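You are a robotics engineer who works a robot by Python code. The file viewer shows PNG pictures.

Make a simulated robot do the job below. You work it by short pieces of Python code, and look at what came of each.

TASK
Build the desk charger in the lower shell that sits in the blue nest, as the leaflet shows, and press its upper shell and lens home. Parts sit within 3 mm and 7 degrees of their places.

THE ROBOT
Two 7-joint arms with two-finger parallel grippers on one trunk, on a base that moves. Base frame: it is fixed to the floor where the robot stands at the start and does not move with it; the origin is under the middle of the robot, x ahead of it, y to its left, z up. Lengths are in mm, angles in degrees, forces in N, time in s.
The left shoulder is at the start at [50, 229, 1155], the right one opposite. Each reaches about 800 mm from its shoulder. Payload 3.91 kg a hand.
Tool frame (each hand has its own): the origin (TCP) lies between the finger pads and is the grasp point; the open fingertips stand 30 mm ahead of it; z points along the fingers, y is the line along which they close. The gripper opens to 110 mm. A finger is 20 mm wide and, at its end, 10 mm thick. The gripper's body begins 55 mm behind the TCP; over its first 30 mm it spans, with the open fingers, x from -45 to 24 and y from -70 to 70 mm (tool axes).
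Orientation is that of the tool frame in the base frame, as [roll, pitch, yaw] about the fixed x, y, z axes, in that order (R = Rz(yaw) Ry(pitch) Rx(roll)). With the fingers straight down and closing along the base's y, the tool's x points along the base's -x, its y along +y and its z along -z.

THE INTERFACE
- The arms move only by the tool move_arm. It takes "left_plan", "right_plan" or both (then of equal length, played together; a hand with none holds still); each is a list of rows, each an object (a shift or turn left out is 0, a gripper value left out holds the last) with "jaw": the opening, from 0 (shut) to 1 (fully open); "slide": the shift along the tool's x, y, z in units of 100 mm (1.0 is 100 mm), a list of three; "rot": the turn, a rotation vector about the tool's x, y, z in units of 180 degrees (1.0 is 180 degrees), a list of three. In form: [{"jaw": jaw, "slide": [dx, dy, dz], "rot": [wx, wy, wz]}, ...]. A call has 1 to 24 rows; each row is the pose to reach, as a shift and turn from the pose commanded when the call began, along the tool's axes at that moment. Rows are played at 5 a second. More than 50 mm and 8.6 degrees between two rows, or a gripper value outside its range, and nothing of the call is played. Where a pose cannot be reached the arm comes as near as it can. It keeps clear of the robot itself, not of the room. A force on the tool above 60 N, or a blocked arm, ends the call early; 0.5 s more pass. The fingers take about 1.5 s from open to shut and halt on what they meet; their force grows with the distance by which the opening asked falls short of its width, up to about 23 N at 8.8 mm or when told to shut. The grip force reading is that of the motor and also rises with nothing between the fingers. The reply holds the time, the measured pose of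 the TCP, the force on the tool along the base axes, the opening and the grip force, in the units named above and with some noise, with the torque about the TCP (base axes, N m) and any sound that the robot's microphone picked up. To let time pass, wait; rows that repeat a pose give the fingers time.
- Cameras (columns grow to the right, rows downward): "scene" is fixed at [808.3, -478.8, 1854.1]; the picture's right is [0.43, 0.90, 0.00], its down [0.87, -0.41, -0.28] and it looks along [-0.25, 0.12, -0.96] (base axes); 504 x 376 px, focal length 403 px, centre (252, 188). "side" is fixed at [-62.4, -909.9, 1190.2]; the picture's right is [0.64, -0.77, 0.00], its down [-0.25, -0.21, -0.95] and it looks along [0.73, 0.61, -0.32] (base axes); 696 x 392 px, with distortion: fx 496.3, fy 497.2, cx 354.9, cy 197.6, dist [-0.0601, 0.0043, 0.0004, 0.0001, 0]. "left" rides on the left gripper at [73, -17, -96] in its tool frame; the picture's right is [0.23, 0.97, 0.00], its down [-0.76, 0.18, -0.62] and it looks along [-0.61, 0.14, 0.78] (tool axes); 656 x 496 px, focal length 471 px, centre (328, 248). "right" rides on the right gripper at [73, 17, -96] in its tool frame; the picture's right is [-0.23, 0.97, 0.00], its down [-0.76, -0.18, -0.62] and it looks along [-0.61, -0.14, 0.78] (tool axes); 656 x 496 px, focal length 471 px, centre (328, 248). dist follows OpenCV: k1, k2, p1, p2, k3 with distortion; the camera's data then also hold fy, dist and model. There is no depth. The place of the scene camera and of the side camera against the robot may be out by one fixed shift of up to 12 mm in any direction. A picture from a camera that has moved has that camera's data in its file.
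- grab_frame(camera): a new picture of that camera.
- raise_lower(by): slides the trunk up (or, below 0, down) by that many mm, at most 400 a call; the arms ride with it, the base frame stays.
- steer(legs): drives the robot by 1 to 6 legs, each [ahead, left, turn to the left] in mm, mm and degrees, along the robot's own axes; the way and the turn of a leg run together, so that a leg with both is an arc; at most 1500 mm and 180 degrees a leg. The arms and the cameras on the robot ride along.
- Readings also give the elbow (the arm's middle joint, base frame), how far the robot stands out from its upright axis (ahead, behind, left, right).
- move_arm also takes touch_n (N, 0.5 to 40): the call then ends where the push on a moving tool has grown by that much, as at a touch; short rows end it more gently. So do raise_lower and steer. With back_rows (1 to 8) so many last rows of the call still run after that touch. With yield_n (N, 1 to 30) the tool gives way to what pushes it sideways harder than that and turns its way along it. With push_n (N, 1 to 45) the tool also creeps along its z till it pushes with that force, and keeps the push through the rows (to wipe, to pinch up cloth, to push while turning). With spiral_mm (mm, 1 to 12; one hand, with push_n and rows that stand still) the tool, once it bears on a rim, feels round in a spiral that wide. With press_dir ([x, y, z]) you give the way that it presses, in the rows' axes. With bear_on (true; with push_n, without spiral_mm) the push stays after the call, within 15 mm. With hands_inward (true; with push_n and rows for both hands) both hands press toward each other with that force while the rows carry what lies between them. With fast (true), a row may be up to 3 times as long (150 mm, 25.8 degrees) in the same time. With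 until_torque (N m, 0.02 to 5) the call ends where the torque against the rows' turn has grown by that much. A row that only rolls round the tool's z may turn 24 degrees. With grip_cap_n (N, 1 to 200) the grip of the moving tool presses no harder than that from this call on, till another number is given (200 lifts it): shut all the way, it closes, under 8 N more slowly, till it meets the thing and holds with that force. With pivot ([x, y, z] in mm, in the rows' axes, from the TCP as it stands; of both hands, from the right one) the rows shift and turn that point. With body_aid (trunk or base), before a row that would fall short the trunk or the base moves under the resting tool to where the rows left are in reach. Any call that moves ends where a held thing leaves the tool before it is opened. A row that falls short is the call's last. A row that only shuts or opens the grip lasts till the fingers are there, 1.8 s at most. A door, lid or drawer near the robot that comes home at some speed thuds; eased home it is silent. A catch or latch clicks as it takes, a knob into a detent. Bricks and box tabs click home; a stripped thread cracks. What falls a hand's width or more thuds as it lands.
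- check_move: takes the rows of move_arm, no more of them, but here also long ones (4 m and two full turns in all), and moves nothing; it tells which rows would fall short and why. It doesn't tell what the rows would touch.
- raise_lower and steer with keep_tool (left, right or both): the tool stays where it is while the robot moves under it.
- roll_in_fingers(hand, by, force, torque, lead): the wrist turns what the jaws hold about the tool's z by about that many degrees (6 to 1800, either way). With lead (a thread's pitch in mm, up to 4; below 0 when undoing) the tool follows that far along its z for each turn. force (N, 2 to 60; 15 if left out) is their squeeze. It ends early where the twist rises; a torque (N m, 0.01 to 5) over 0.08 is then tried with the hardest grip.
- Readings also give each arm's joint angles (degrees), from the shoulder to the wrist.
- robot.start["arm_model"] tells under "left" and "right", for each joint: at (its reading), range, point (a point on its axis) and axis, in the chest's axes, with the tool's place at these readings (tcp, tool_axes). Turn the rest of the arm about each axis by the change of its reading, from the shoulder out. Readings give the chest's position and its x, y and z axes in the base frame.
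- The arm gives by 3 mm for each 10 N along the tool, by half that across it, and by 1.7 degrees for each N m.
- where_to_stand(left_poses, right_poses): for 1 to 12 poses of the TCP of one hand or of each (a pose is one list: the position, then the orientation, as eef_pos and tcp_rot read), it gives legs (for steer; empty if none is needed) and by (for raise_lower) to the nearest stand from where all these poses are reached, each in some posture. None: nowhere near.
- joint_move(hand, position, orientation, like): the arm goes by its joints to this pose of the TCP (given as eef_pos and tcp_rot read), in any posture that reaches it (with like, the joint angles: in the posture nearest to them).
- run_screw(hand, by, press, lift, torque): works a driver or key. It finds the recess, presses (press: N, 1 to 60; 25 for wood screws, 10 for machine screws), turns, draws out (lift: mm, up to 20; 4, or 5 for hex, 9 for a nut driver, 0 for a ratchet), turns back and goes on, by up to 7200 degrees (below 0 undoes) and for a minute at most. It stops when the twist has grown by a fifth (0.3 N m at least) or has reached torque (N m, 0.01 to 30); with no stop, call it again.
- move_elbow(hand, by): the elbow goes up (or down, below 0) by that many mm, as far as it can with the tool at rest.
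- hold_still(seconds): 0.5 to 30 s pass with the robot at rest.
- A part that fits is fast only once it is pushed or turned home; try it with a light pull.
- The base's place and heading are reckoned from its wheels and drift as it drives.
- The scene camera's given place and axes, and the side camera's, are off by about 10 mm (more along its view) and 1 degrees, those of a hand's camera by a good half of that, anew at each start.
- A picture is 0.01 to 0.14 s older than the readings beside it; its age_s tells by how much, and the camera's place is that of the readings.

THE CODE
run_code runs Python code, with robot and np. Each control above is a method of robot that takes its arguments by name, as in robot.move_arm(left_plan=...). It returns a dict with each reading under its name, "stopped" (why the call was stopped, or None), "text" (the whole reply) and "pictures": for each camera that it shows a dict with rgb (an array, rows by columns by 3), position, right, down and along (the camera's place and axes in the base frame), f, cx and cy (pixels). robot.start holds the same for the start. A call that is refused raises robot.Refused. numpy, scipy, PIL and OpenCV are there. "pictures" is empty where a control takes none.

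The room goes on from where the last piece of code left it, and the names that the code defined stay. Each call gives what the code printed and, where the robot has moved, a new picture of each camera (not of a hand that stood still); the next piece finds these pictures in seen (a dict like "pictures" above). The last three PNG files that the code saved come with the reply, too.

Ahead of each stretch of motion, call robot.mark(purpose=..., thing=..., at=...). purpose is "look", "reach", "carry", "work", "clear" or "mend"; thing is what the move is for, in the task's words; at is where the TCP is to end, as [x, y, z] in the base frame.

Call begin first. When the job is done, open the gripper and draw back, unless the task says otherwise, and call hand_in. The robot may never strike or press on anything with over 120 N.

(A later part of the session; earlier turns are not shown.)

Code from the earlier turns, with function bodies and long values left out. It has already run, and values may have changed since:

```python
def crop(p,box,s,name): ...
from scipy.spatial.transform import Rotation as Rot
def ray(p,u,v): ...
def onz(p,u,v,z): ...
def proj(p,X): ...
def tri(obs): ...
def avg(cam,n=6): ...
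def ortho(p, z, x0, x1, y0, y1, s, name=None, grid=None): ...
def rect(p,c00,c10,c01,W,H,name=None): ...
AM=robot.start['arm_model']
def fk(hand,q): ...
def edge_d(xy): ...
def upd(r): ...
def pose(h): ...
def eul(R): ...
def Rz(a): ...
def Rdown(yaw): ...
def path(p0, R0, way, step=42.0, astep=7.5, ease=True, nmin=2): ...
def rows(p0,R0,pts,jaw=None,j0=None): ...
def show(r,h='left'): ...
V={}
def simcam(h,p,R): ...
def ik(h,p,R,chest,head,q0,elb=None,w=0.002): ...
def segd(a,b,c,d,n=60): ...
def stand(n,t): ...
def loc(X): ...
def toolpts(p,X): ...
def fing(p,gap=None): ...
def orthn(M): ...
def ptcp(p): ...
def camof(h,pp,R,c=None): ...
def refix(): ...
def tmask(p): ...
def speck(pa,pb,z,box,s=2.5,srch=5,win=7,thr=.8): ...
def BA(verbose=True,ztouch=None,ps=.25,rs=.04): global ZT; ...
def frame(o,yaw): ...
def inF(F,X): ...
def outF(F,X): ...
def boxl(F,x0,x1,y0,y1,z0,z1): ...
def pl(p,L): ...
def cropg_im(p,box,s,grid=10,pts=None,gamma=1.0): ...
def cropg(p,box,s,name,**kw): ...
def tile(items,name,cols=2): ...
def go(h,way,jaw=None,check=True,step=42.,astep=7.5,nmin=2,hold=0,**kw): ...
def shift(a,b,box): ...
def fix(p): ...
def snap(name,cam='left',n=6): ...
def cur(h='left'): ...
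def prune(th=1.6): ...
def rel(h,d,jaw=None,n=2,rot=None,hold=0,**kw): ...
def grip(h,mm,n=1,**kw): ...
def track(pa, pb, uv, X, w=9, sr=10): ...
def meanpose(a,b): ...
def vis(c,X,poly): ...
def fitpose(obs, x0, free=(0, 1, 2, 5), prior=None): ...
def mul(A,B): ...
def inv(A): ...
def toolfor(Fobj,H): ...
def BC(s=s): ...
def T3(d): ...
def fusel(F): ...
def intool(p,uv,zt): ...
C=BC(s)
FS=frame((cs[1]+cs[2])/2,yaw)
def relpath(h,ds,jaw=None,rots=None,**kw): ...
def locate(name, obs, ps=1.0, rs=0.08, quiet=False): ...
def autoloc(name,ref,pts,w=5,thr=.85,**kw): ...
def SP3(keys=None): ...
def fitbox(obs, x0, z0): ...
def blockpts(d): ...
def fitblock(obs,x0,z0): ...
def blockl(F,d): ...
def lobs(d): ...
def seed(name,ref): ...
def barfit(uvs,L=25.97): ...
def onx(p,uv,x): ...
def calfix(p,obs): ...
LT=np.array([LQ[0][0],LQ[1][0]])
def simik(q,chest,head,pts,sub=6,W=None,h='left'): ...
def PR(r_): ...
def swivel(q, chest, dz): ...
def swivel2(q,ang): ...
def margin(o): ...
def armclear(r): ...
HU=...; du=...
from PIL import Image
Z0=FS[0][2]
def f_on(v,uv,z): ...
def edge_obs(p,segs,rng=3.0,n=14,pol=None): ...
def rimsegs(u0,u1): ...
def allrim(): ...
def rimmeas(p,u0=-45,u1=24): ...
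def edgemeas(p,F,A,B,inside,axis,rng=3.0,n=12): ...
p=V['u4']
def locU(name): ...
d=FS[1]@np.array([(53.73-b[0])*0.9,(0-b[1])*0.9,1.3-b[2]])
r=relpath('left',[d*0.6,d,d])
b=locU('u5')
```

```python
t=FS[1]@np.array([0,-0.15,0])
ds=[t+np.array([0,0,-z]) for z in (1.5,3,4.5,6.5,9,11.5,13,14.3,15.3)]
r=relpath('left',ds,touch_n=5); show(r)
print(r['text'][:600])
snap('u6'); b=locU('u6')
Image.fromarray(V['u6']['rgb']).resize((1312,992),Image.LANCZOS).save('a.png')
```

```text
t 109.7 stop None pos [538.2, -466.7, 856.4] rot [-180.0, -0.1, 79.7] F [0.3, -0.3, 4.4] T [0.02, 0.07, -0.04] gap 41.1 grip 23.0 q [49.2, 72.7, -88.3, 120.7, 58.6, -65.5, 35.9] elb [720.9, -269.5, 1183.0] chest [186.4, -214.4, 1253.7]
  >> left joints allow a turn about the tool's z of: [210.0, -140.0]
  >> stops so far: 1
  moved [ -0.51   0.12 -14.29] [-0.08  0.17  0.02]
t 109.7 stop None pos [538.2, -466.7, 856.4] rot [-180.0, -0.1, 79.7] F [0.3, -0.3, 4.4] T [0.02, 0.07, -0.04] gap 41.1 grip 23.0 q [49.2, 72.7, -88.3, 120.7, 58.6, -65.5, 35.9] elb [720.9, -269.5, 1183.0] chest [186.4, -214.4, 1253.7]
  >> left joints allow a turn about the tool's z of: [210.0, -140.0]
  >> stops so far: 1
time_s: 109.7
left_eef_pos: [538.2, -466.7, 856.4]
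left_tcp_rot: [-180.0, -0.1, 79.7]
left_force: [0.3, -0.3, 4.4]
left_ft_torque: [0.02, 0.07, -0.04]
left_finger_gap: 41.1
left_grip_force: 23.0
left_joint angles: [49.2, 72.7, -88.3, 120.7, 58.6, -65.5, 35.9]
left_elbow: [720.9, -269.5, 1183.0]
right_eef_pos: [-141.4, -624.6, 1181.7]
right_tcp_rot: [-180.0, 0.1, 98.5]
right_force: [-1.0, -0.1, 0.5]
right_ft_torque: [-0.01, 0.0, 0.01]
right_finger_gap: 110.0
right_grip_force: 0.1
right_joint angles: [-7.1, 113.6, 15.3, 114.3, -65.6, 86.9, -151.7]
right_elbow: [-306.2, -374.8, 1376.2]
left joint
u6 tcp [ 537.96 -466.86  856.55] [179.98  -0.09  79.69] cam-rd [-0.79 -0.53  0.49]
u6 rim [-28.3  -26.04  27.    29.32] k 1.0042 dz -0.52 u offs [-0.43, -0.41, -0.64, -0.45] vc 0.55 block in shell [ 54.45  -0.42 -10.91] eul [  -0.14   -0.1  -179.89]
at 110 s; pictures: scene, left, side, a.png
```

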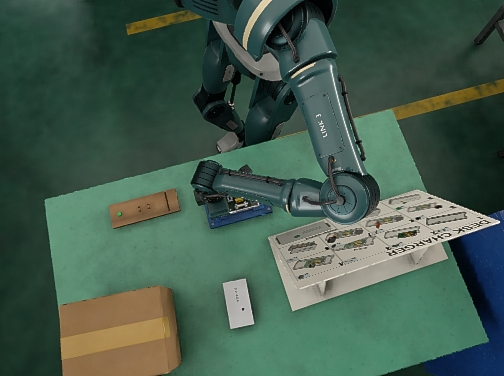

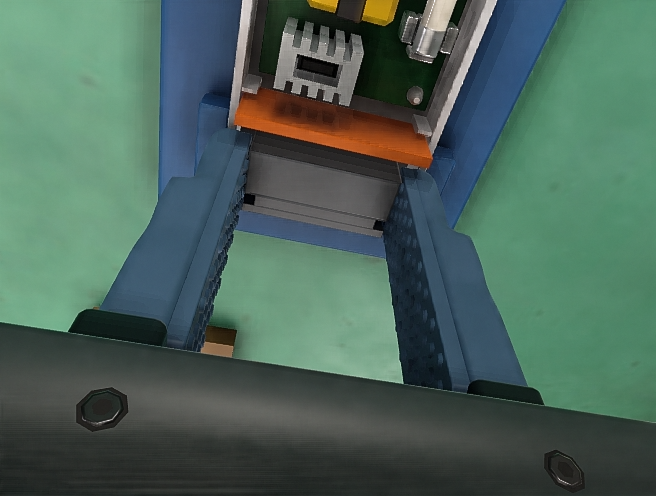

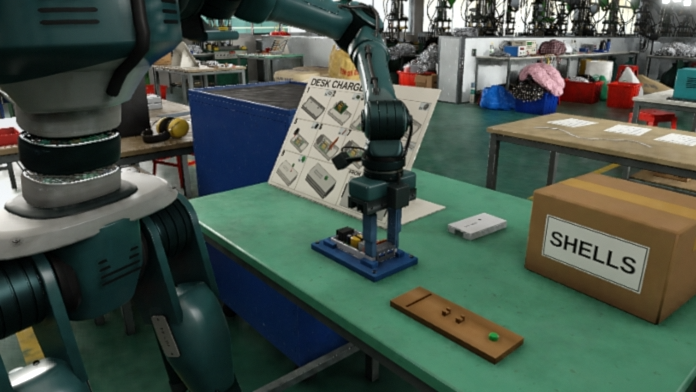

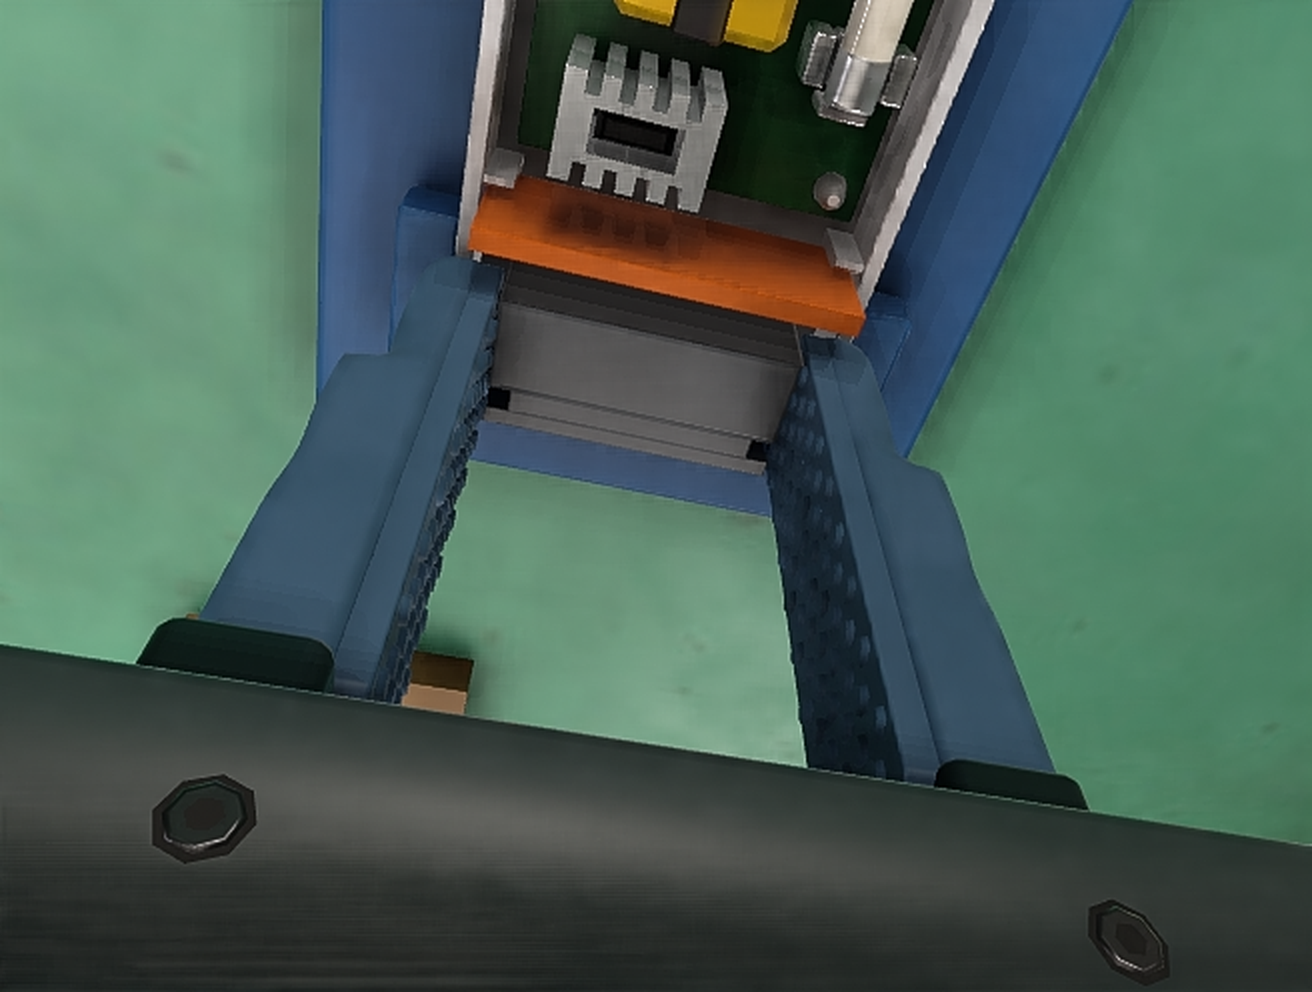

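```python
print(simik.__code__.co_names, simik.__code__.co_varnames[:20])
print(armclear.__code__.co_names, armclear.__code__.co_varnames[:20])
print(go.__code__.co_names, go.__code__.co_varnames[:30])
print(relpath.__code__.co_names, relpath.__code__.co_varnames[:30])
UC=np.array([782.,-529,813.5])
for n in V:
    p=V[n]
    if 'rgb' in p and 'position' in p:
        try:
            uv=proj(p,UC)[0]
            d=np.dot(UC-np.array(p['position']),p['along'])
            if d>0 and -40<uv[0]<700 and -40<uv[1]<420: print(n,np.round(uv),round(d))
        except Exception as e: pass
Image.fromarray(V['leaf']['rgb']).resize((1312,992),Image.LANCZOS).save('a.png')
```

```text
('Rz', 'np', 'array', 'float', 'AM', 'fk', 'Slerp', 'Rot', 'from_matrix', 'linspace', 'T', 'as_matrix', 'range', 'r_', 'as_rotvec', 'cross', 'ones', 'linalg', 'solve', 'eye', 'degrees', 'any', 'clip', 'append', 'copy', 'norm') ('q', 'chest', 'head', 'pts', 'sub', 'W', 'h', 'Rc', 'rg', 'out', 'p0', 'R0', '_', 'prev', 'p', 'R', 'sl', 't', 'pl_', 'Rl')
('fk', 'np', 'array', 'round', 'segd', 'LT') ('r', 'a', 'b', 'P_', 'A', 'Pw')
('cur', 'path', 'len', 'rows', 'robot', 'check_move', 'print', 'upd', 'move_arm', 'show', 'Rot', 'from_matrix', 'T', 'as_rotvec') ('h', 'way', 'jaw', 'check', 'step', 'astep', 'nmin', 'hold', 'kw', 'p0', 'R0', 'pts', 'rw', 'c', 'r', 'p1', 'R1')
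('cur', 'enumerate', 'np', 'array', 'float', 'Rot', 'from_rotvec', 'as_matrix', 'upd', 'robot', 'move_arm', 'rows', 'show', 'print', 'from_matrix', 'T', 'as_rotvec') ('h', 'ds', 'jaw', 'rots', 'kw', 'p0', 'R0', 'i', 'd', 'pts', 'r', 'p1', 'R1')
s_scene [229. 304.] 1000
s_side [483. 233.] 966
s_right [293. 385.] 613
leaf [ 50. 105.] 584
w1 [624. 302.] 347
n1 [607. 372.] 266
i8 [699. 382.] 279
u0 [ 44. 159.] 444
at 110 s; pictures: a.png
```

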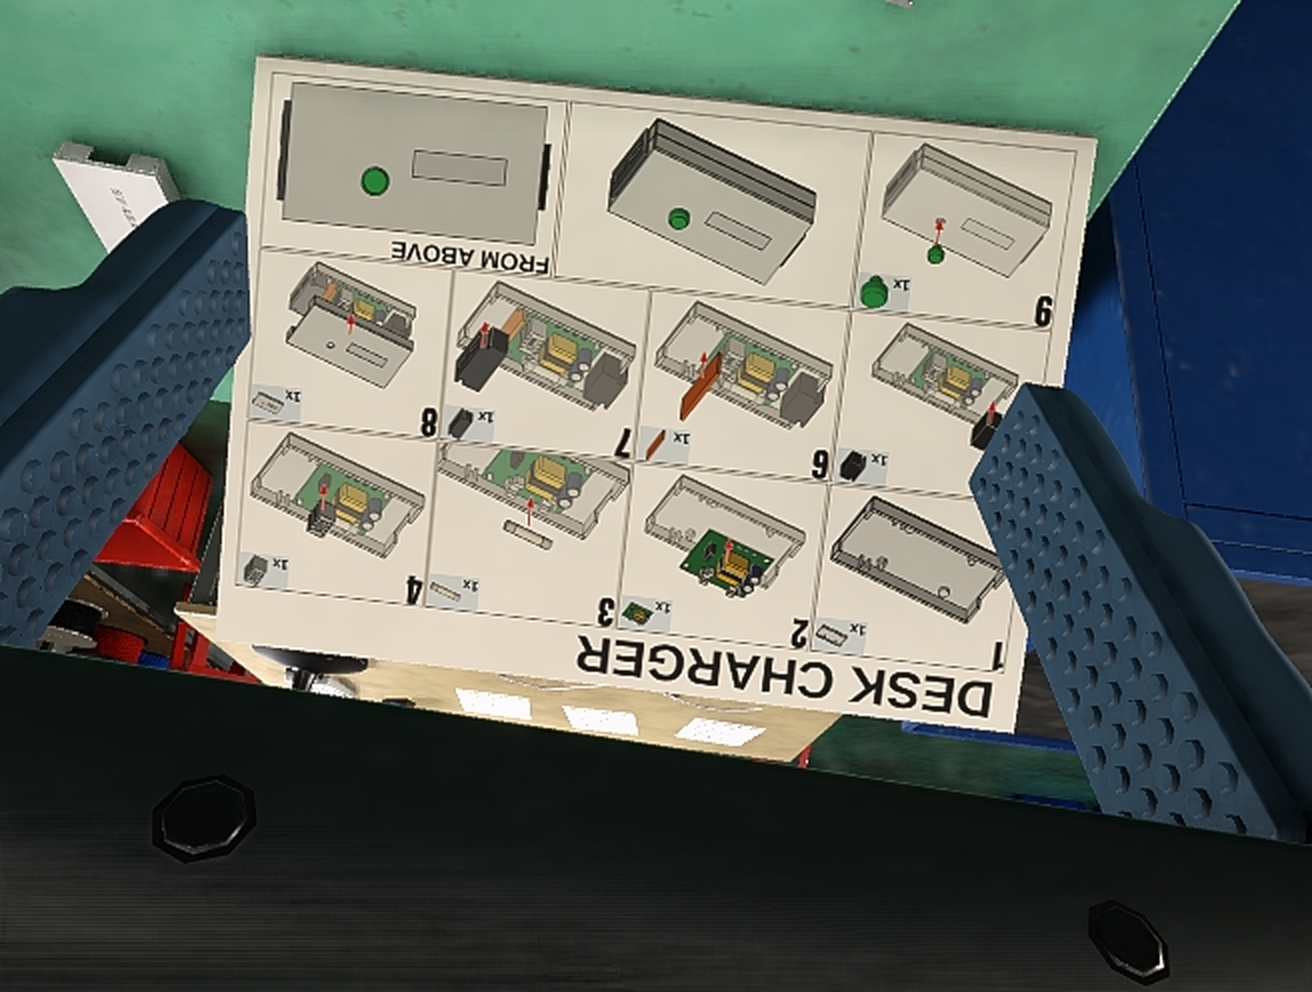

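```python
tile([(V['n1'],(520,290,656,426),5),(V['u0'],(0,100,136,236),5),(V['w1'],(520,230,656,366),5),(V['leaf'],(10,50,146,186),5)],'a.png',2)
q=[49.2,72.7,-88.3,120.7,58.6,-65.5,35.9]; chest=[186.4,-214.4,1253.7]
p0,R0=cur()
pts=[(p0+[0,0,38],R0),(np.array([600,-490,905.]),Rdown(-80)),(np.array([700,-520,905.]),Rdown(-45)),(np.array([775,-527,890.]),Rdown(-15.3)),(np.array([782,-529,834.]),Rdown(-15.3))]
rr=simik(q,chest,-81.6,pts)
for x in rr: print(x)
print(armclear(rr[-1]) if True else None)
```

```text
(array([ 52.44,  76.33, -86.  , 125.75,  62.72, -69.57,  35.41]), array([[ 356.54, -239.82, 1253.7 ],
       [ 420.25, -230.41, 1253.7 ],
       [ 512.23, -234.41, 1240.32],
       [ 724.43, -260.57, 1198.32],
       [ 674.69, -333.79, 1156.02],
       [ 537.86, -467.12, 1084.55],
       [ 537.89, -467.05, 1029.55]]), np.float64(1.979183362400476e-10))
(array([ 54.25,  80.33, -82.91, 116.9 ,  71.06, -67.91,  41.52]), array([[ 356.54, -239.82, 1253.7 ],
       [ 420.25, -230.41, 1253.7 ],
       [ 512.83, -229.52, 1244.59],
       [ 727.98, -245.19, 1213.83],
       [ 698.82, -328.84, 1171.66],
       [ 599.99, -489.97, 1095.  ],
       [ 600.  , -489.97, 1040.  ]]), np.float64(2.6078703447688835e-09))
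(array([ 55.53,  80.38, -80.21,  97.39,  80.83, -66.79,  55.  ]), array([[ 356.54, -239.82, 1253.7 ],
       [ 420.25, -230.41, 1253.7 ],
       [ 512.86, -229.65, 1244.92],
       [ 728.22, -246.23, 1216.18],
       [ 732.53, -335.34, 1175.35],
       [ 699.97, -519.98, 1095.  ],
       [ 699.98, -519.98, 1040.  ]]), np.float64(1.2385748995036612e-08))
(array([ 54.83,  77.47, -79.48,  79.73,  86.78, -65.2 ,  68.55]), array([[ 356.54, -239.82, 1253.7 ],
       [ 420.25, -230.41, 1253.7 ],
       [ 512.51, -233.43, 1242.09],
       [ 726.04, -258.8 , 1206.87],
       [ 755.15, -342.87, 1165.52],
       [ 774.96, -526.99, 1080.  ],
       [ 774.97, -526.99, 1025.  ]]), np.float64(7.430122215076829e-09))
(array([ 50.49,  71.29, -81.36,  70.15,  88.05, -58.62,  64.73]), array([[ 356.54, -239.82, 1253.7 ],
       [ 420.25, -230.41, 1253.7 ],
       [ 510.79, -240.28, 1234.73],
       [ 718.04, -280.51, 1180.81],
       [ 751.84, -357.45, 1130.18],
       [ 781.96, -528.99, 1024.  ],
       [ 781.97, -528.99,  969.  ]]), np.float64(2.8637956733329315e-09))
Traceback (most recent call last):
  File "code110", line 7, in <module>
    print(armclear(rr[-1]) if True else None)
          ~~~~~~~~^^^^^^^^
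  File "code94", line 6, in armclear
    a,b,P_,A=fk('left',r['left_joint angles']);Pw=P_@np.array(r['chest axes'])+r['chest position'];return round(segd(Pw[3],Pw[5],*LT),1)
                       ~^^^^^^^^^^^^^^^^^^^^^
TypeError: tuple indices must be integers or slices, not str
at 110 s; pictures: a.png
```

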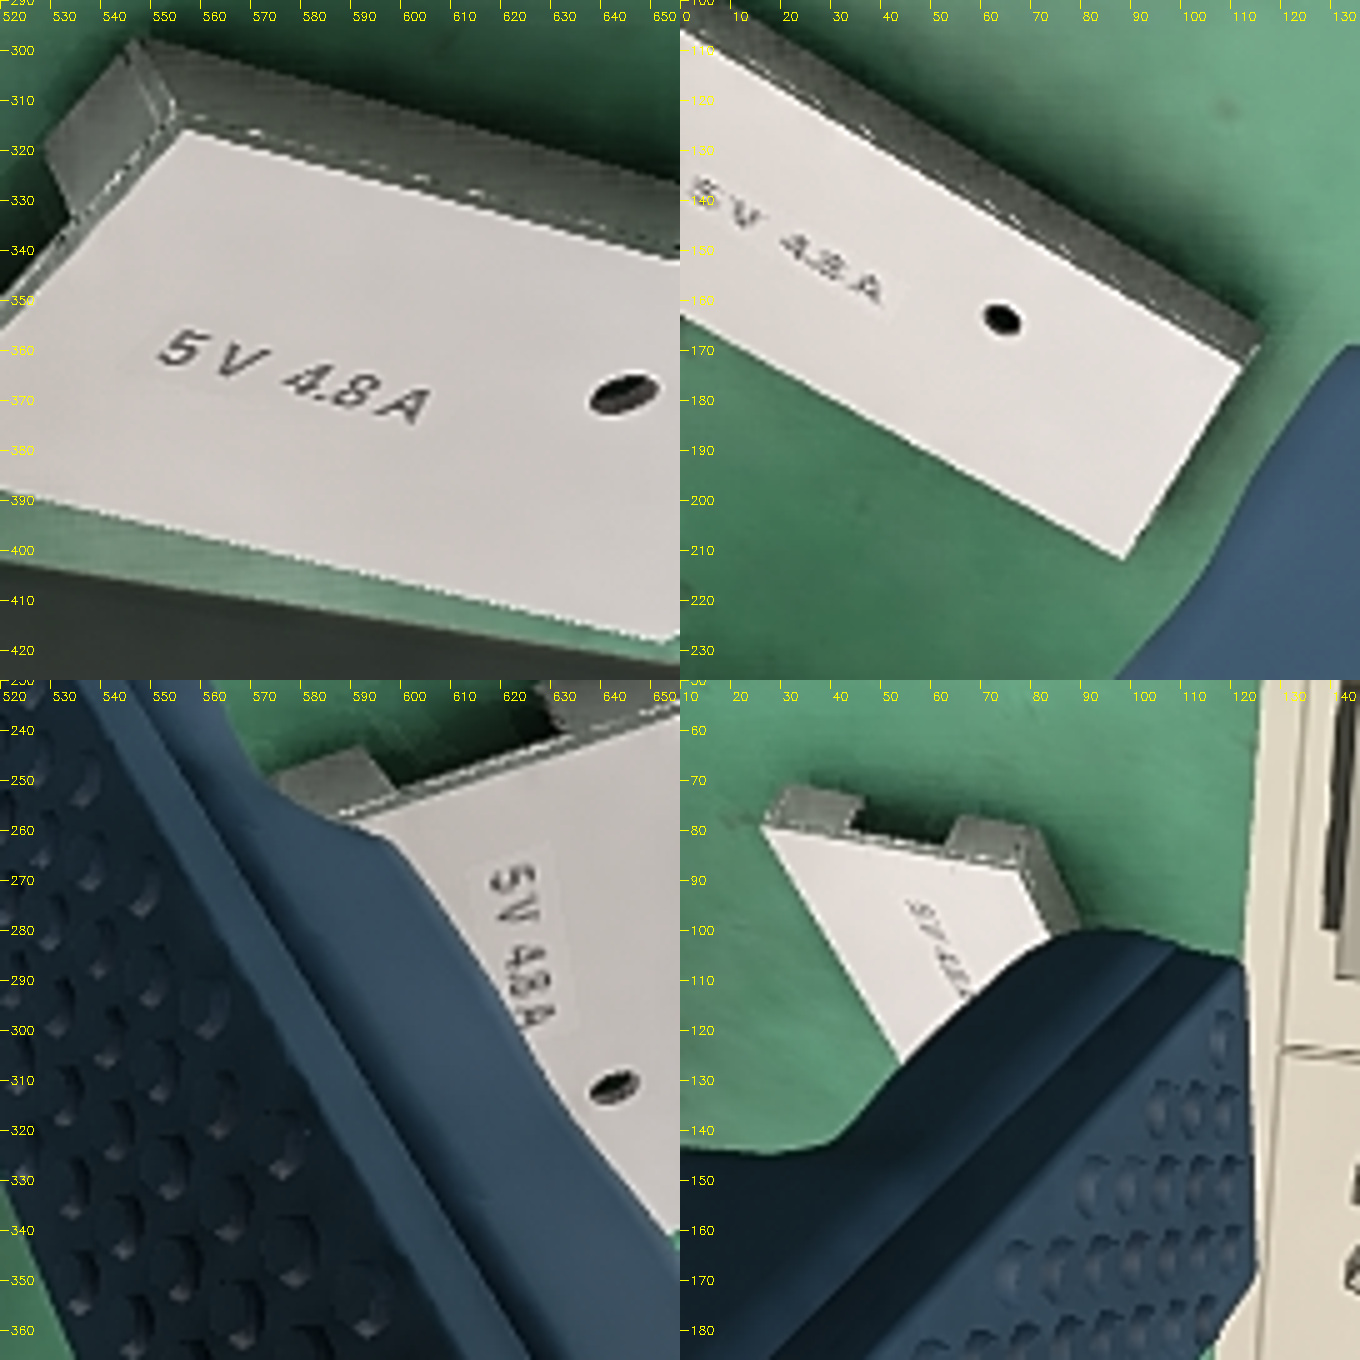

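```python
import re
print([k for k in r.keys()])
print(r['text'][600:2000])
LS=(np.array([816.,-409,1060]),np.array([668.,-389,802]))
for dz in (0,30,60,100,140):
    ch=[186.4,-214.4,1253.7+dz]
    pts=[(p0+[0,0,max(38,dz)],R0),(np.array([600,-490,905.]),Rdown(-80)),(np.array([700,-520,905.]),Rdown(-45)),(np.array([775,-527,890.]),Rdown(-15.3)),(np.array([782,-529,834.]),Rdown(-15.3)),(np.array([782,-529,900.]),Rdown(-15.3)),(np.array([546,-420,900.]),Rdown(-100)),(np.array([546,-420,858.]),Rdown(-100)),(np.array([439,-707,845.]),Rdown(-100))]
    rr=simik(q,ch,-81.6,pts)
    P=rr[4][1]
    print(dz,'clear',[round(min(segd(x[1][3],x[1][5],*LT),segd(x[1][4],x[1][5],*LT)),1) for x in rr],'side',round(segd(P[4],P[5],*LS),1),'q',np.round(rr[4][0]),np.round(rr[7][0]),np.round(rr[8][0]),'err',[round(float(x[2]),1) for x in rr], np.round(P[3]))
print([ (j['range']) for j in AM['left']['joints']] if 'joints' in AM['left'] else AM['left'].keys())
```

```text
['stopped', 'text', 'time_s', 'left_eef_pos', 'left_tcp_rot', 'left_force', 'left_ft_torque', 'left_finger_gap', 'left_grip_force', 'left_joint angles', 'left_elbow', 'right_eef_pos', 'right_tcp_rot', 'right_force', 'right_ft_torque', 'right_finger_gap', 'right_grip_force', 'right_joint angles', 'right_elbow', "left joints allow a turn about the tool's z of", 'trunk travel left (down, up)', 'robot x, y, heading', 'stands out', 'chest position', 'chest axes', 'stops so far', 'pictures']
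s allow a turn about the tool's z of: [210.0, -140.0]
trunk travel left (down, up): [-471.0, 32.0]
robot x, y, heading: [182.7, -209.5, -81.6]
stands out: [404.0, 295.0, 582.0, 583.0]
chest position: [186.4, -214.4, 1253.7]
chest axes: [[0.1481, -0.989, 0.0003], [0.989, 0.1481, 0.0002], [-0.0002, 0.0003, 1.0]]
stops so far: 1
0 clear [np.float64(179.0), np.float64(170.1), np.float64(126.5), np.float64(84.9), np.float64(61.3), np.float64(88.3), np.float64(189.8), np.float64(174.9), np.float64(244.4)] side 60.9 q [ 50.  71. -81.  70.  88. -59.  65.] [ 45.  80. -90. 127.  54. -61.  38.] [ 61.  28. -83.  69.  68. -75.  24.] err [0.0, 0.0, 0.0, 0.0, 0.0, 0.0, 0.0, 0.0, 0.0] [ 718. -281. 1181.]
30 clear [np.float64(186.8), np.float64(178.1), np.float64(131.4), np.float64(90.3), np.float64(67.0), np.float64(93.9), np.float64(196.3), np.float64(180.8), np.float64(260.0)] side 66.7 q [ 48.  68. -81.  65.  89. -56.  63.] [ 42.  77. -91. 123.  51. -58.  39.] [ 59.  26. -84.  64.  68. -72.  22.] err [0.0, 0.0, 0.0, 0.0, 0.0, 0.0, 0.0, 0.0, 0.0] [ 711. -291. 1194.]
60 clear [np.float64(202.6), np.float64(184.3), np.float64(136.0), np.float64(95.4), np.float64(73.3), np.float64(99.1), np.float64(203.3), np.float64(187.6), np.float64(279.0)] side 72.9 q [ 45.  63. -81.  59.  90. -53.  60.] [ 40.  74. -93. 118.  48. -55.  40.] [ 57.  23. -85.  58.  67. -68.  20.] err [0.0, 0.0, 0.0, 0.0, 0.0, 0.0, 0.0, 0.0, 0.0] [ 702. -303. 1205.]
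100 clear [np.float64(230.8), np.float64(191.5), np.float64(142.0), np.float64(101.7), np.float64(82.5), np.float64(105.4), np.float64(213.5), np.float64(197.9), np.float64(311.0)] side 82.1 q [ 42.  57. -80.  48.  92. -50.  55.] [ 37.  69. -94. 110.  45. -51.  41.] [ 54.  18. -86.  48.  68. -62.  15.] err [0.0, 0.0, 0.0, 0.0, 0.0, 0.0, 0.0, 0.0, 0.0] [ 684. -320. 1217.]
140 clear [np.float64(262.0), np.float64(199.0), np.float64(147.6), np.float64(107.6), np.float64(94.6), np.float64(111.1), np.float64(223.8), np.float64(209.5), np.float64(356.5)] side 93.7 q [ 39.  47. -77.  32.  95. -48.  45.] [ 35.  64. -96. 102.  44. -47.  41.] [ 52.  11. -87.  33.  71. -57.   8.] err [0.0, 0.0, 0.0, 0.0, 0.0, 0.0, 0.0, 0.0, 0.0] [ 654. -343. 1222.]
dict_keys(['at', 'range', 'point', 'axis', 'slides', 'tcp', 'tool_axes'])
at 110 s; pictures: none, as the robot has not moved
```

```python
for n in ['u4','u5','u6']:
    p=V[n]; B=mul(p['tcp'],HU)
    print(n,'near edge',edgemeas(p,B,(14.95,-15,20.6),(14.95,15,20.6),(-1,0,0),0),'far edge',edgemeas(p,B,(-4.13,-15,20.6),(-4.13,15,20.6),(-1,0,0),0))
p=V['u6']
for dz in (-0.5,0,0.5):
    F2=(FS[0]+np.array([0,0,dz]),FS[1])
    print(dz,'hs',edgemeas(p,F2,(21.5,-17.2,9.4),(21.5,-16.0,9.4),(-1,0,0),0),edgemeas(p,F2,(8.4,-17.2,9.4),(8.4,-16,9.4),(1,0,0),0),'v',edgemeas(p,F2,(10,-17.6,9.4),(20,-17.6,9.4),(0,1,0),1),
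      'blk near',edgemeas(p,F2,(39,-15,9.3),(39,15,9.3),(1,0,0),0),'far',edgemeas(p,F2,(58.2,-15,9.3),(58.2,15,9.3),(1,0,0),0))
B=mul(p['tcp'],HU)
cropg(p,(230,120,410,250),7,'a.png',gamma=0.7,pts=pl(p,blockl(B,du)) if False else None)
```

```text
u4 near edge (14.29, 0.03, 11) far edge (-4.39, 0.02, 12)
u5 near edge (14.27, 0.05, 11) far edge (-4.59, 0.03, 12)
u6 near edge (14.94, 0.03, 12) far edge None
-0.5 hs (21.42, 0.01, 12) (8.4, 0.01, 12) v (-17.52, 0.02, 12) blk near (39.3, 0.02, 12) far None
0 hs (21.23, 0.01, 12) (8.28, 0.01, 12) v (-17.51, 0.03, 12) blk near (39.03, 0.01, 12) far None
0.5 hs (21.05, 0.01, 12) (8.15, 0.01, 12) v (-17.49, 0.02, 12) blk near (38.77, 0.01, 12) far None
at 110 s; pictures: a.png
```

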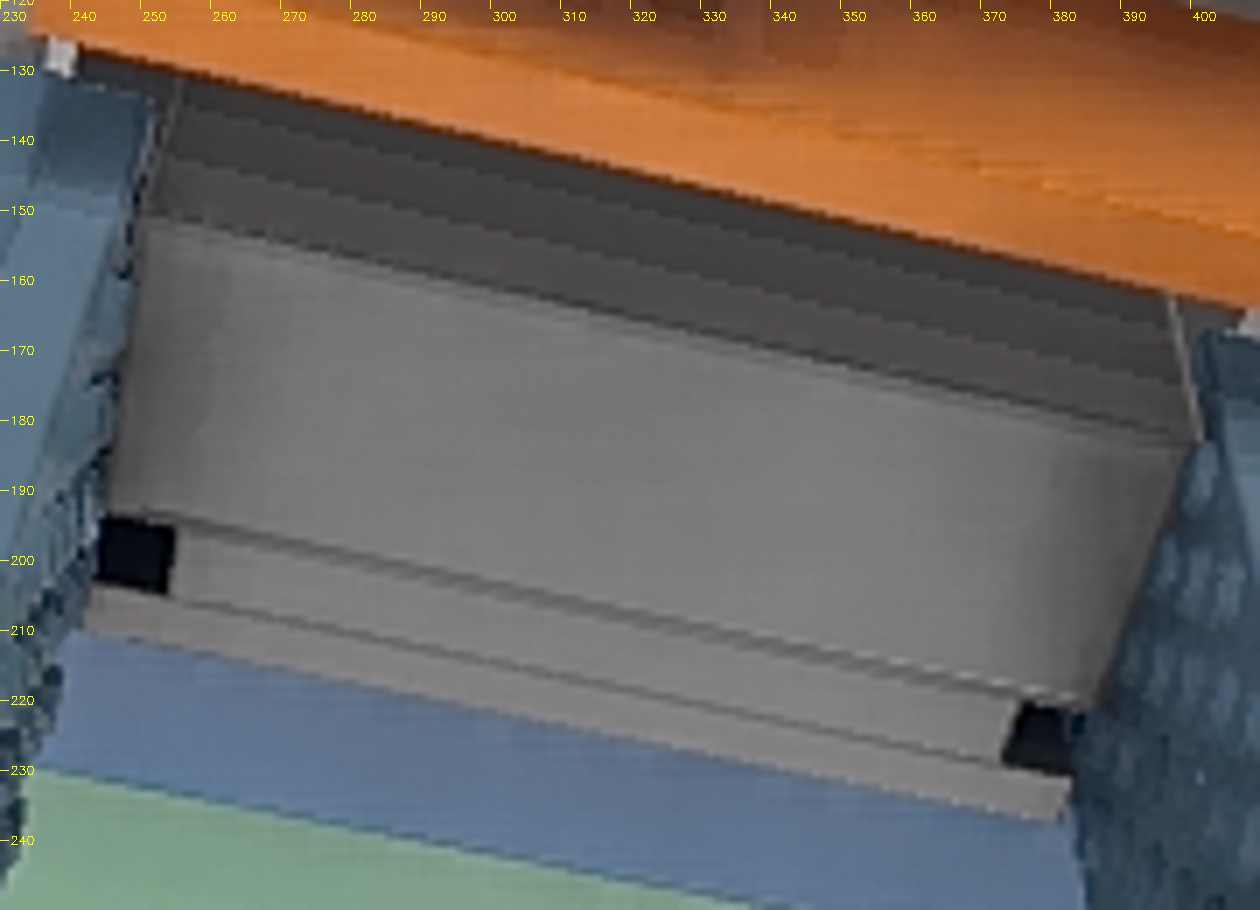

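```python
def plan(way,base=None):
    p0,R0=cur() if base is None else base
    out=[]
    for p,R,j in way:
        row={'slide':(R0.T@(np.array(p,float)-p0)/100).tolist(),'rot':(Rot.from_matrix(R0.T@R).as_rotvec()/np.pi).tolist()}
        if j is not None: row['jaw']=float(np.clip(j/110,0,1))
        out.append(row)
    return out
t=FS[1]@np.array([-0.35,0.25,0.9])
r=relpath('left',[t,t]); 
snap('u7'); b=locU('u7')
```

```text
t 110.2 stop None pos [538.3, -466.6, 856.3] rot [-180.0, -0.1, 79.7] F [-0.5, -0.9, 2.9] T [-0.05, 0.05, 0.0] gap 41.1 grip 23.5 q [49.2, 72.8, -88.3, 120.9, 58.6, -65.4, 36.0] elb [720.9, -269.5, 1183.0] chest [186.5, -214.7, 1253.5]
  >> left joints allow a turn about the tool's z of: [210.0, -140.0]
  >> stops so far: 1
  moved [ 0.09  0.1  -0.07] [-0.03  0.02  0.01]
u7 tcp [ 538.05 -466.76  856.47] [180.    -0.06  79.69] cam-rd [-0.83 -0.54  0.58]
u7 rim [-28.25 -26.    27.04  29.35] k 1.0044 dz -0.54 u offs [-0.46, -0.43, -0.66, -0.47] vc 0.59 block in shell [ 54.39  -0.4  -10.96] eul [  -0.13   -0.06 -179.89]
at 110 s; pictures: scene, side
```

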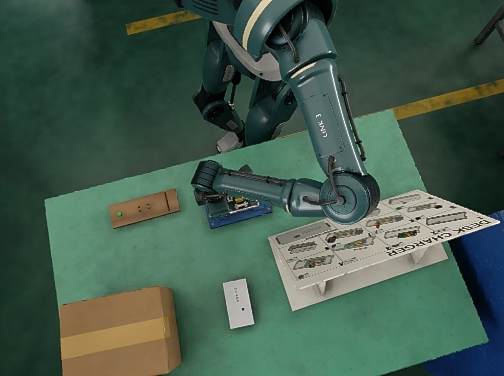

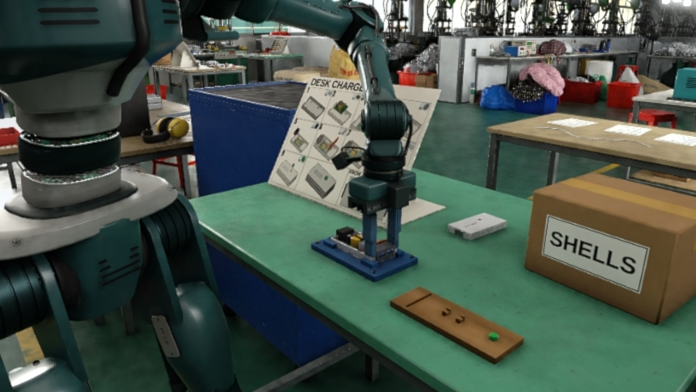

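```python
p0,R0=cur()
robot.mark(purpose='clear',thing='USB block',at=(p0+[0,0,31]).tolist())
up=np.array([0,0,1.1])
r=upd(robot.move_arm(left_plan=plan([(p0+up,R0,None),(p0+up,R0,None),(p0+up,R0,48)]))); show(r)
snap('u8'); b=locU('u8')
if r['left_finger_gap']>45:
    r=upd(robot.raise_lower(by=30)); show(r)
    snap('u9')
    Image.fromarray(V['u9']['rgb']).resize((1312,992),Image.LANCZOS).save('a.png')
```

```text
t 111.1 stop None pos [538.9, -465.4, 857.2] rot [179.9, -0.2, 79.7] F [-0.2, 0.0, 0.5] T [-0.03, -0.01, -0.02] gap 48.5 grip 0.0 q [49.2, 73.0, -88.3, 120.8, 58.7, -65.4, 35.8] elb [718.2, -270.6, 1182.1] chest [186.7, -214.7, 1253.6]
  >> left joints allow a turn about the tool's z of: [210.0, -140.0]
  >> stops so far: 1
u8 tcp [ 539.17 -466.18  856.99] [179.95  -0.18  79.69] cam-rd [ 0.9  -2.59 -0.72]
u8 rim [-28.54 -26.29  27.02  29.34] k 0.9995 dz 0.07 u offs [-0.82, -0.8, -1.0, -0.83] vc 0.38 block in shell [ 53.88   0.84 -11.07] eul [  -0.17   -0.19 -179.89]
t 112.2 stop None pos [537.7, -466.8, 886.3] rot [179.9, -0.2, 79.7] F [0.2, -0.1, 0.6] T [0.01, 0.03, 0.03] gap 48.5 grip 0.2 q [51.0, 73.2, -89.9, 121.2, 59.1, -65.4, 36.1] elb [719.3, -270.2, 1212.7] chest [186.4, -213.4, 1279.9]
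  >> stops so far: 1
u9 tcp [ 538.2  -466.91  886.59] [179.88  -0.21  79.67] cam-rd [ 1.68 -0.36  0.97]
at 112 s; pictures: scene, right, left, side, a.png
```

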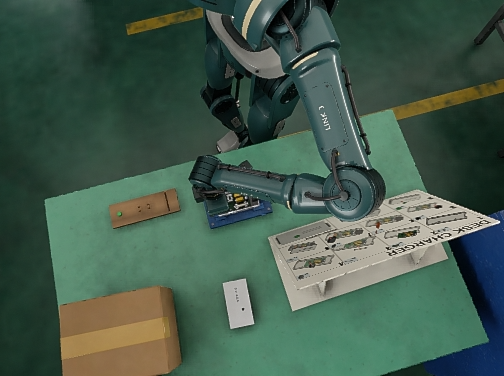

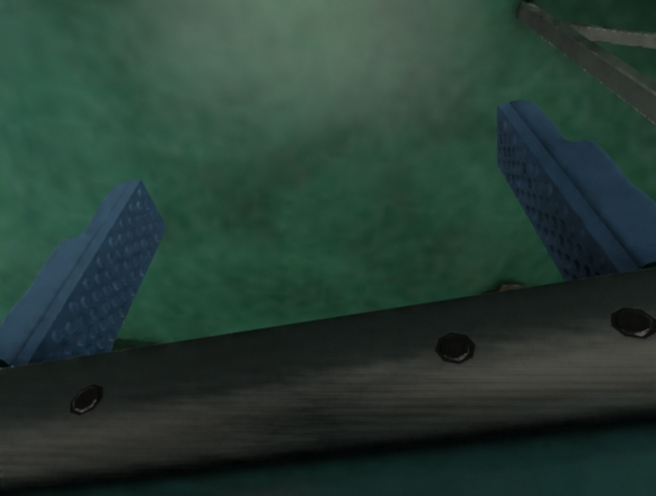

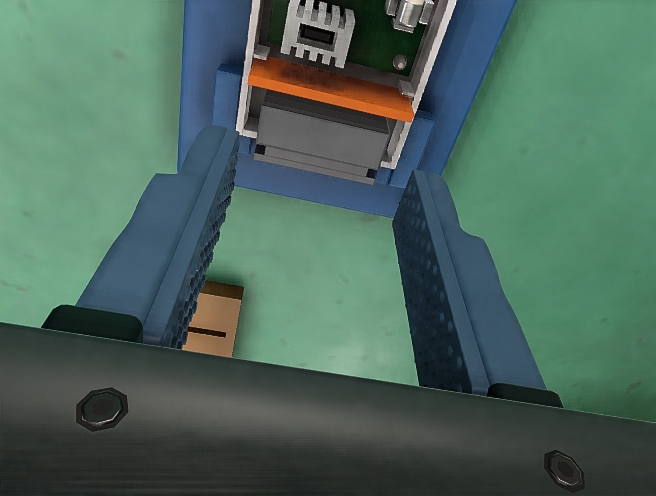

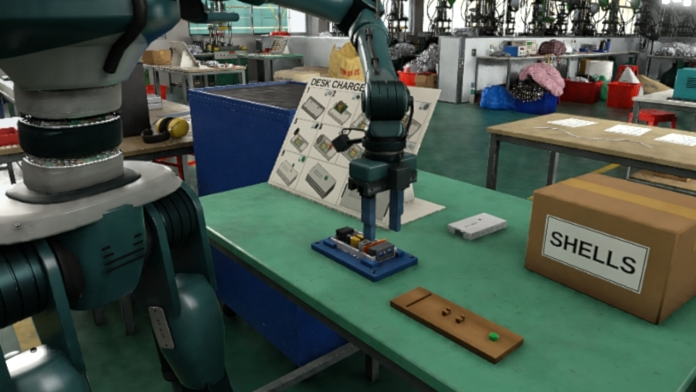

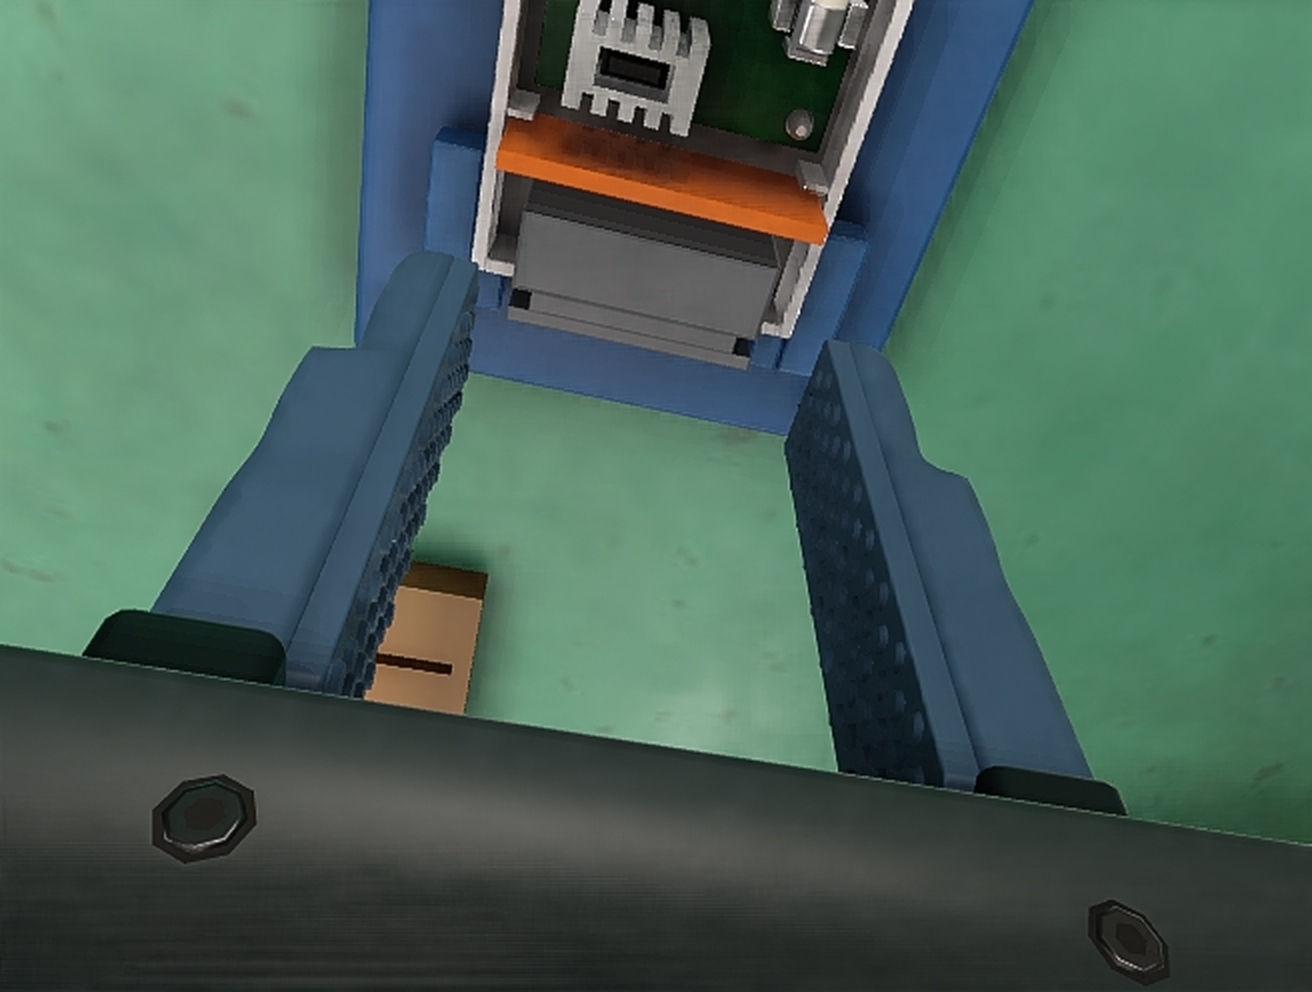

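```python
b=locU('u9')
p=V['u9']
print('wall out',edgemeas(p,FS,(54.5,-26,0),(54.5,-22.5,0),(-1,0,0),0),edgemeas(p,FS,(54.5,24,0),(54.5,28,0),(-1,0,0),0),'in',edgemeas(p,FS,(52.2,-25,0),(52.2,-22.5,0),(1,0,0),0),edgemeas(p,FS,(52.2,24,0),(52.2,26,0),(1,0,0),0))
for nm in ['u6','u7','u8','u9']:
    p=V[nm]
    print(nm,'hs',edgemeas(p,FS,(21.5,-17.2,9.4),(21.5,-16.0,9.4),(-1,0,0),0),'v',edgemeas(p,FS,(10,-17.6,9.4),(20,-17.6,9.4),(0,1,0),1),
      'blk near',edgemeas(p,FS,(38.7,-15,9.3),(38.7,15,9.3),(1,0,0),0),'groove',edgemeas(p,FS,(52.8,-17.5,9.3),(54.8,-17.5,9.3),(0,1,0),1),edgemeas(p,FS,(52.8,17.9,9.3),(54.8,17.9,9.3),(0,-1,0),1))
cropg(V['u9'],(230,90,410,200),7,'a.png',gamma=0.7)
cropg(V['b8'],(490,90,656,256),6,'b.png',gamma=0.55)
```

```text
u9 rim [-28.92 -26.65  26.54  28.87] k 1.0014 dz -0.21 u offs [-0.26, -0.25, -0.38, None] vc -0.02 block in shell [54.19  0.47 18.81] eul [  -0.24   -0.21 -179.91]
wall out (54.61, 0.01, 12) (54.8, 0.03, 12) in (52.2, 0.02, 12) (52.63, 0.01, 12)
u6 hs (21.23, 0.01, 12) v (-17.51, 0.03, 12) blk near (39.03, 0.01, 12) groove (-17.5, 0.01, 12) (17.6, 0.0, 12)
u7 hs (21.2, 0.0, 12) v (-17.46, 0.02, 12) blk near (38.9, 0.02, 12) groove (-17.44, 0.01, 12) (17.64, 0.0, 12)
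u8 hs (21.09, 0.0, 12) v (-17.7, 0.01, 12) blk near (38.22, 0.02, 12) groove (-17.38, 0.01, 12) (17.95, 0.0, 12)
u9 hs (21.62, 0.0, 12) v (-18.1, 0.03, 12) blk near (38.6, 0.02, 12) groove (-17.79, 0.01, 12) (17.43, 0.01, 12)
at 112 s; pictures: a.png, b.png
```

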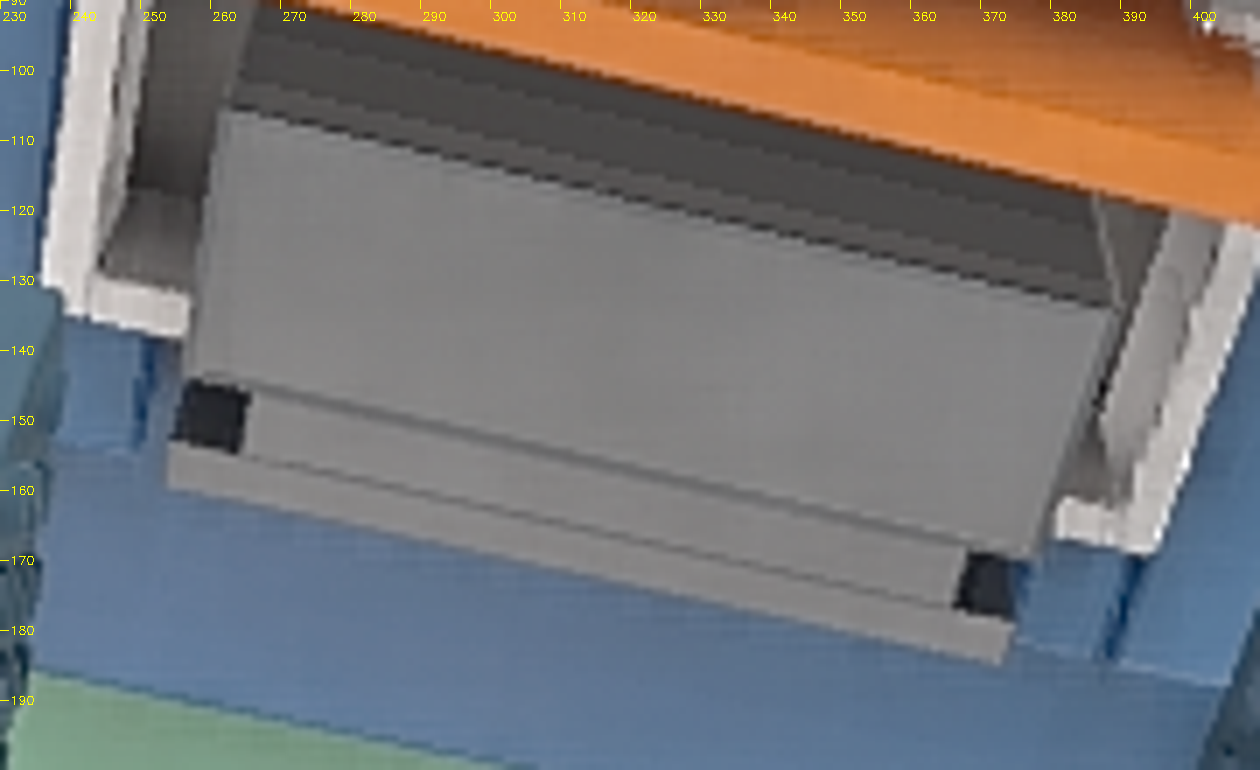

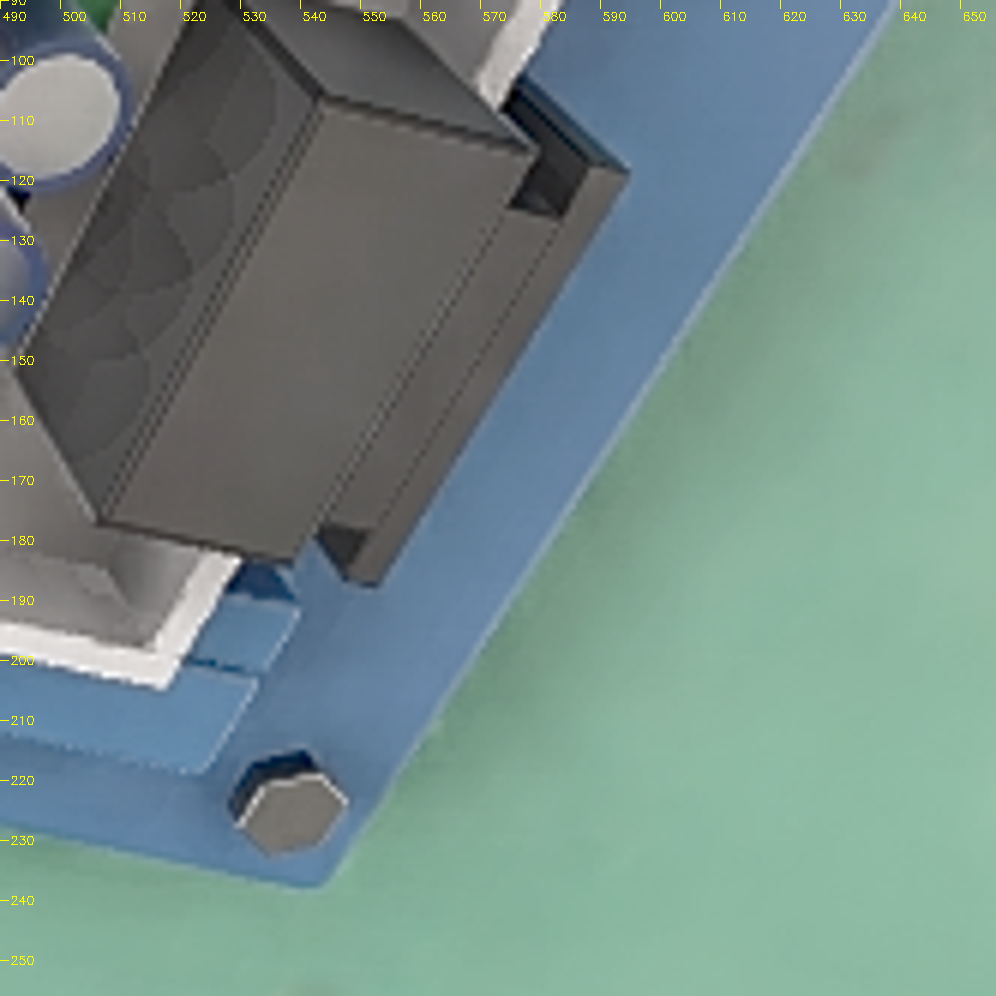

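```python
robot.mark(purpose='reach',thing='upper shell',at=[782,-529,834])
way=[(np.array([575,-478,900.]),Rdown(-87)),(np.array([690,-510,900.]),Rdown(-42)),(np.array([758,-522.4,885.]),Rdown(-15.3))]
r=go('left',way,jaw=92,step=30,astep=7.0)
print(armclear(r))
snap('c1')
Image.fromarray(V['c1']['rgb']).resize((1312,992),Image.LANCZOS).save('a.png')
```

```text
t 115.4 stop None pos [759.7, -523.5, 885.6] rot [-179.8, -0.4, 164.5] F [0.1, 0.1, 0.5] T [-0.01, -0.02, 0.01] gap 92.5 grip 0.0 q [52.7, 75.3, -82.3, 79.7, 86.1, -60.2, 70.7] elb [725.3, -262.8, 1224.9] chest [187.0, -213.7, 1283.0]
  >> left joints allow a turn about the tool's z of: [240.0, -100.0]
  >> stops so far: 1
  err [ 1.28 -0.93  0.41] [-0.1   0.42 -0.13]
97.2
c1 tcp [ 759.28 -523.33  885.41] [-179.79   -0.38  164.57] cam-rd [-1.39  0.56 -0.63]
at 115 s; pictures: scene, left, side, a.png
```

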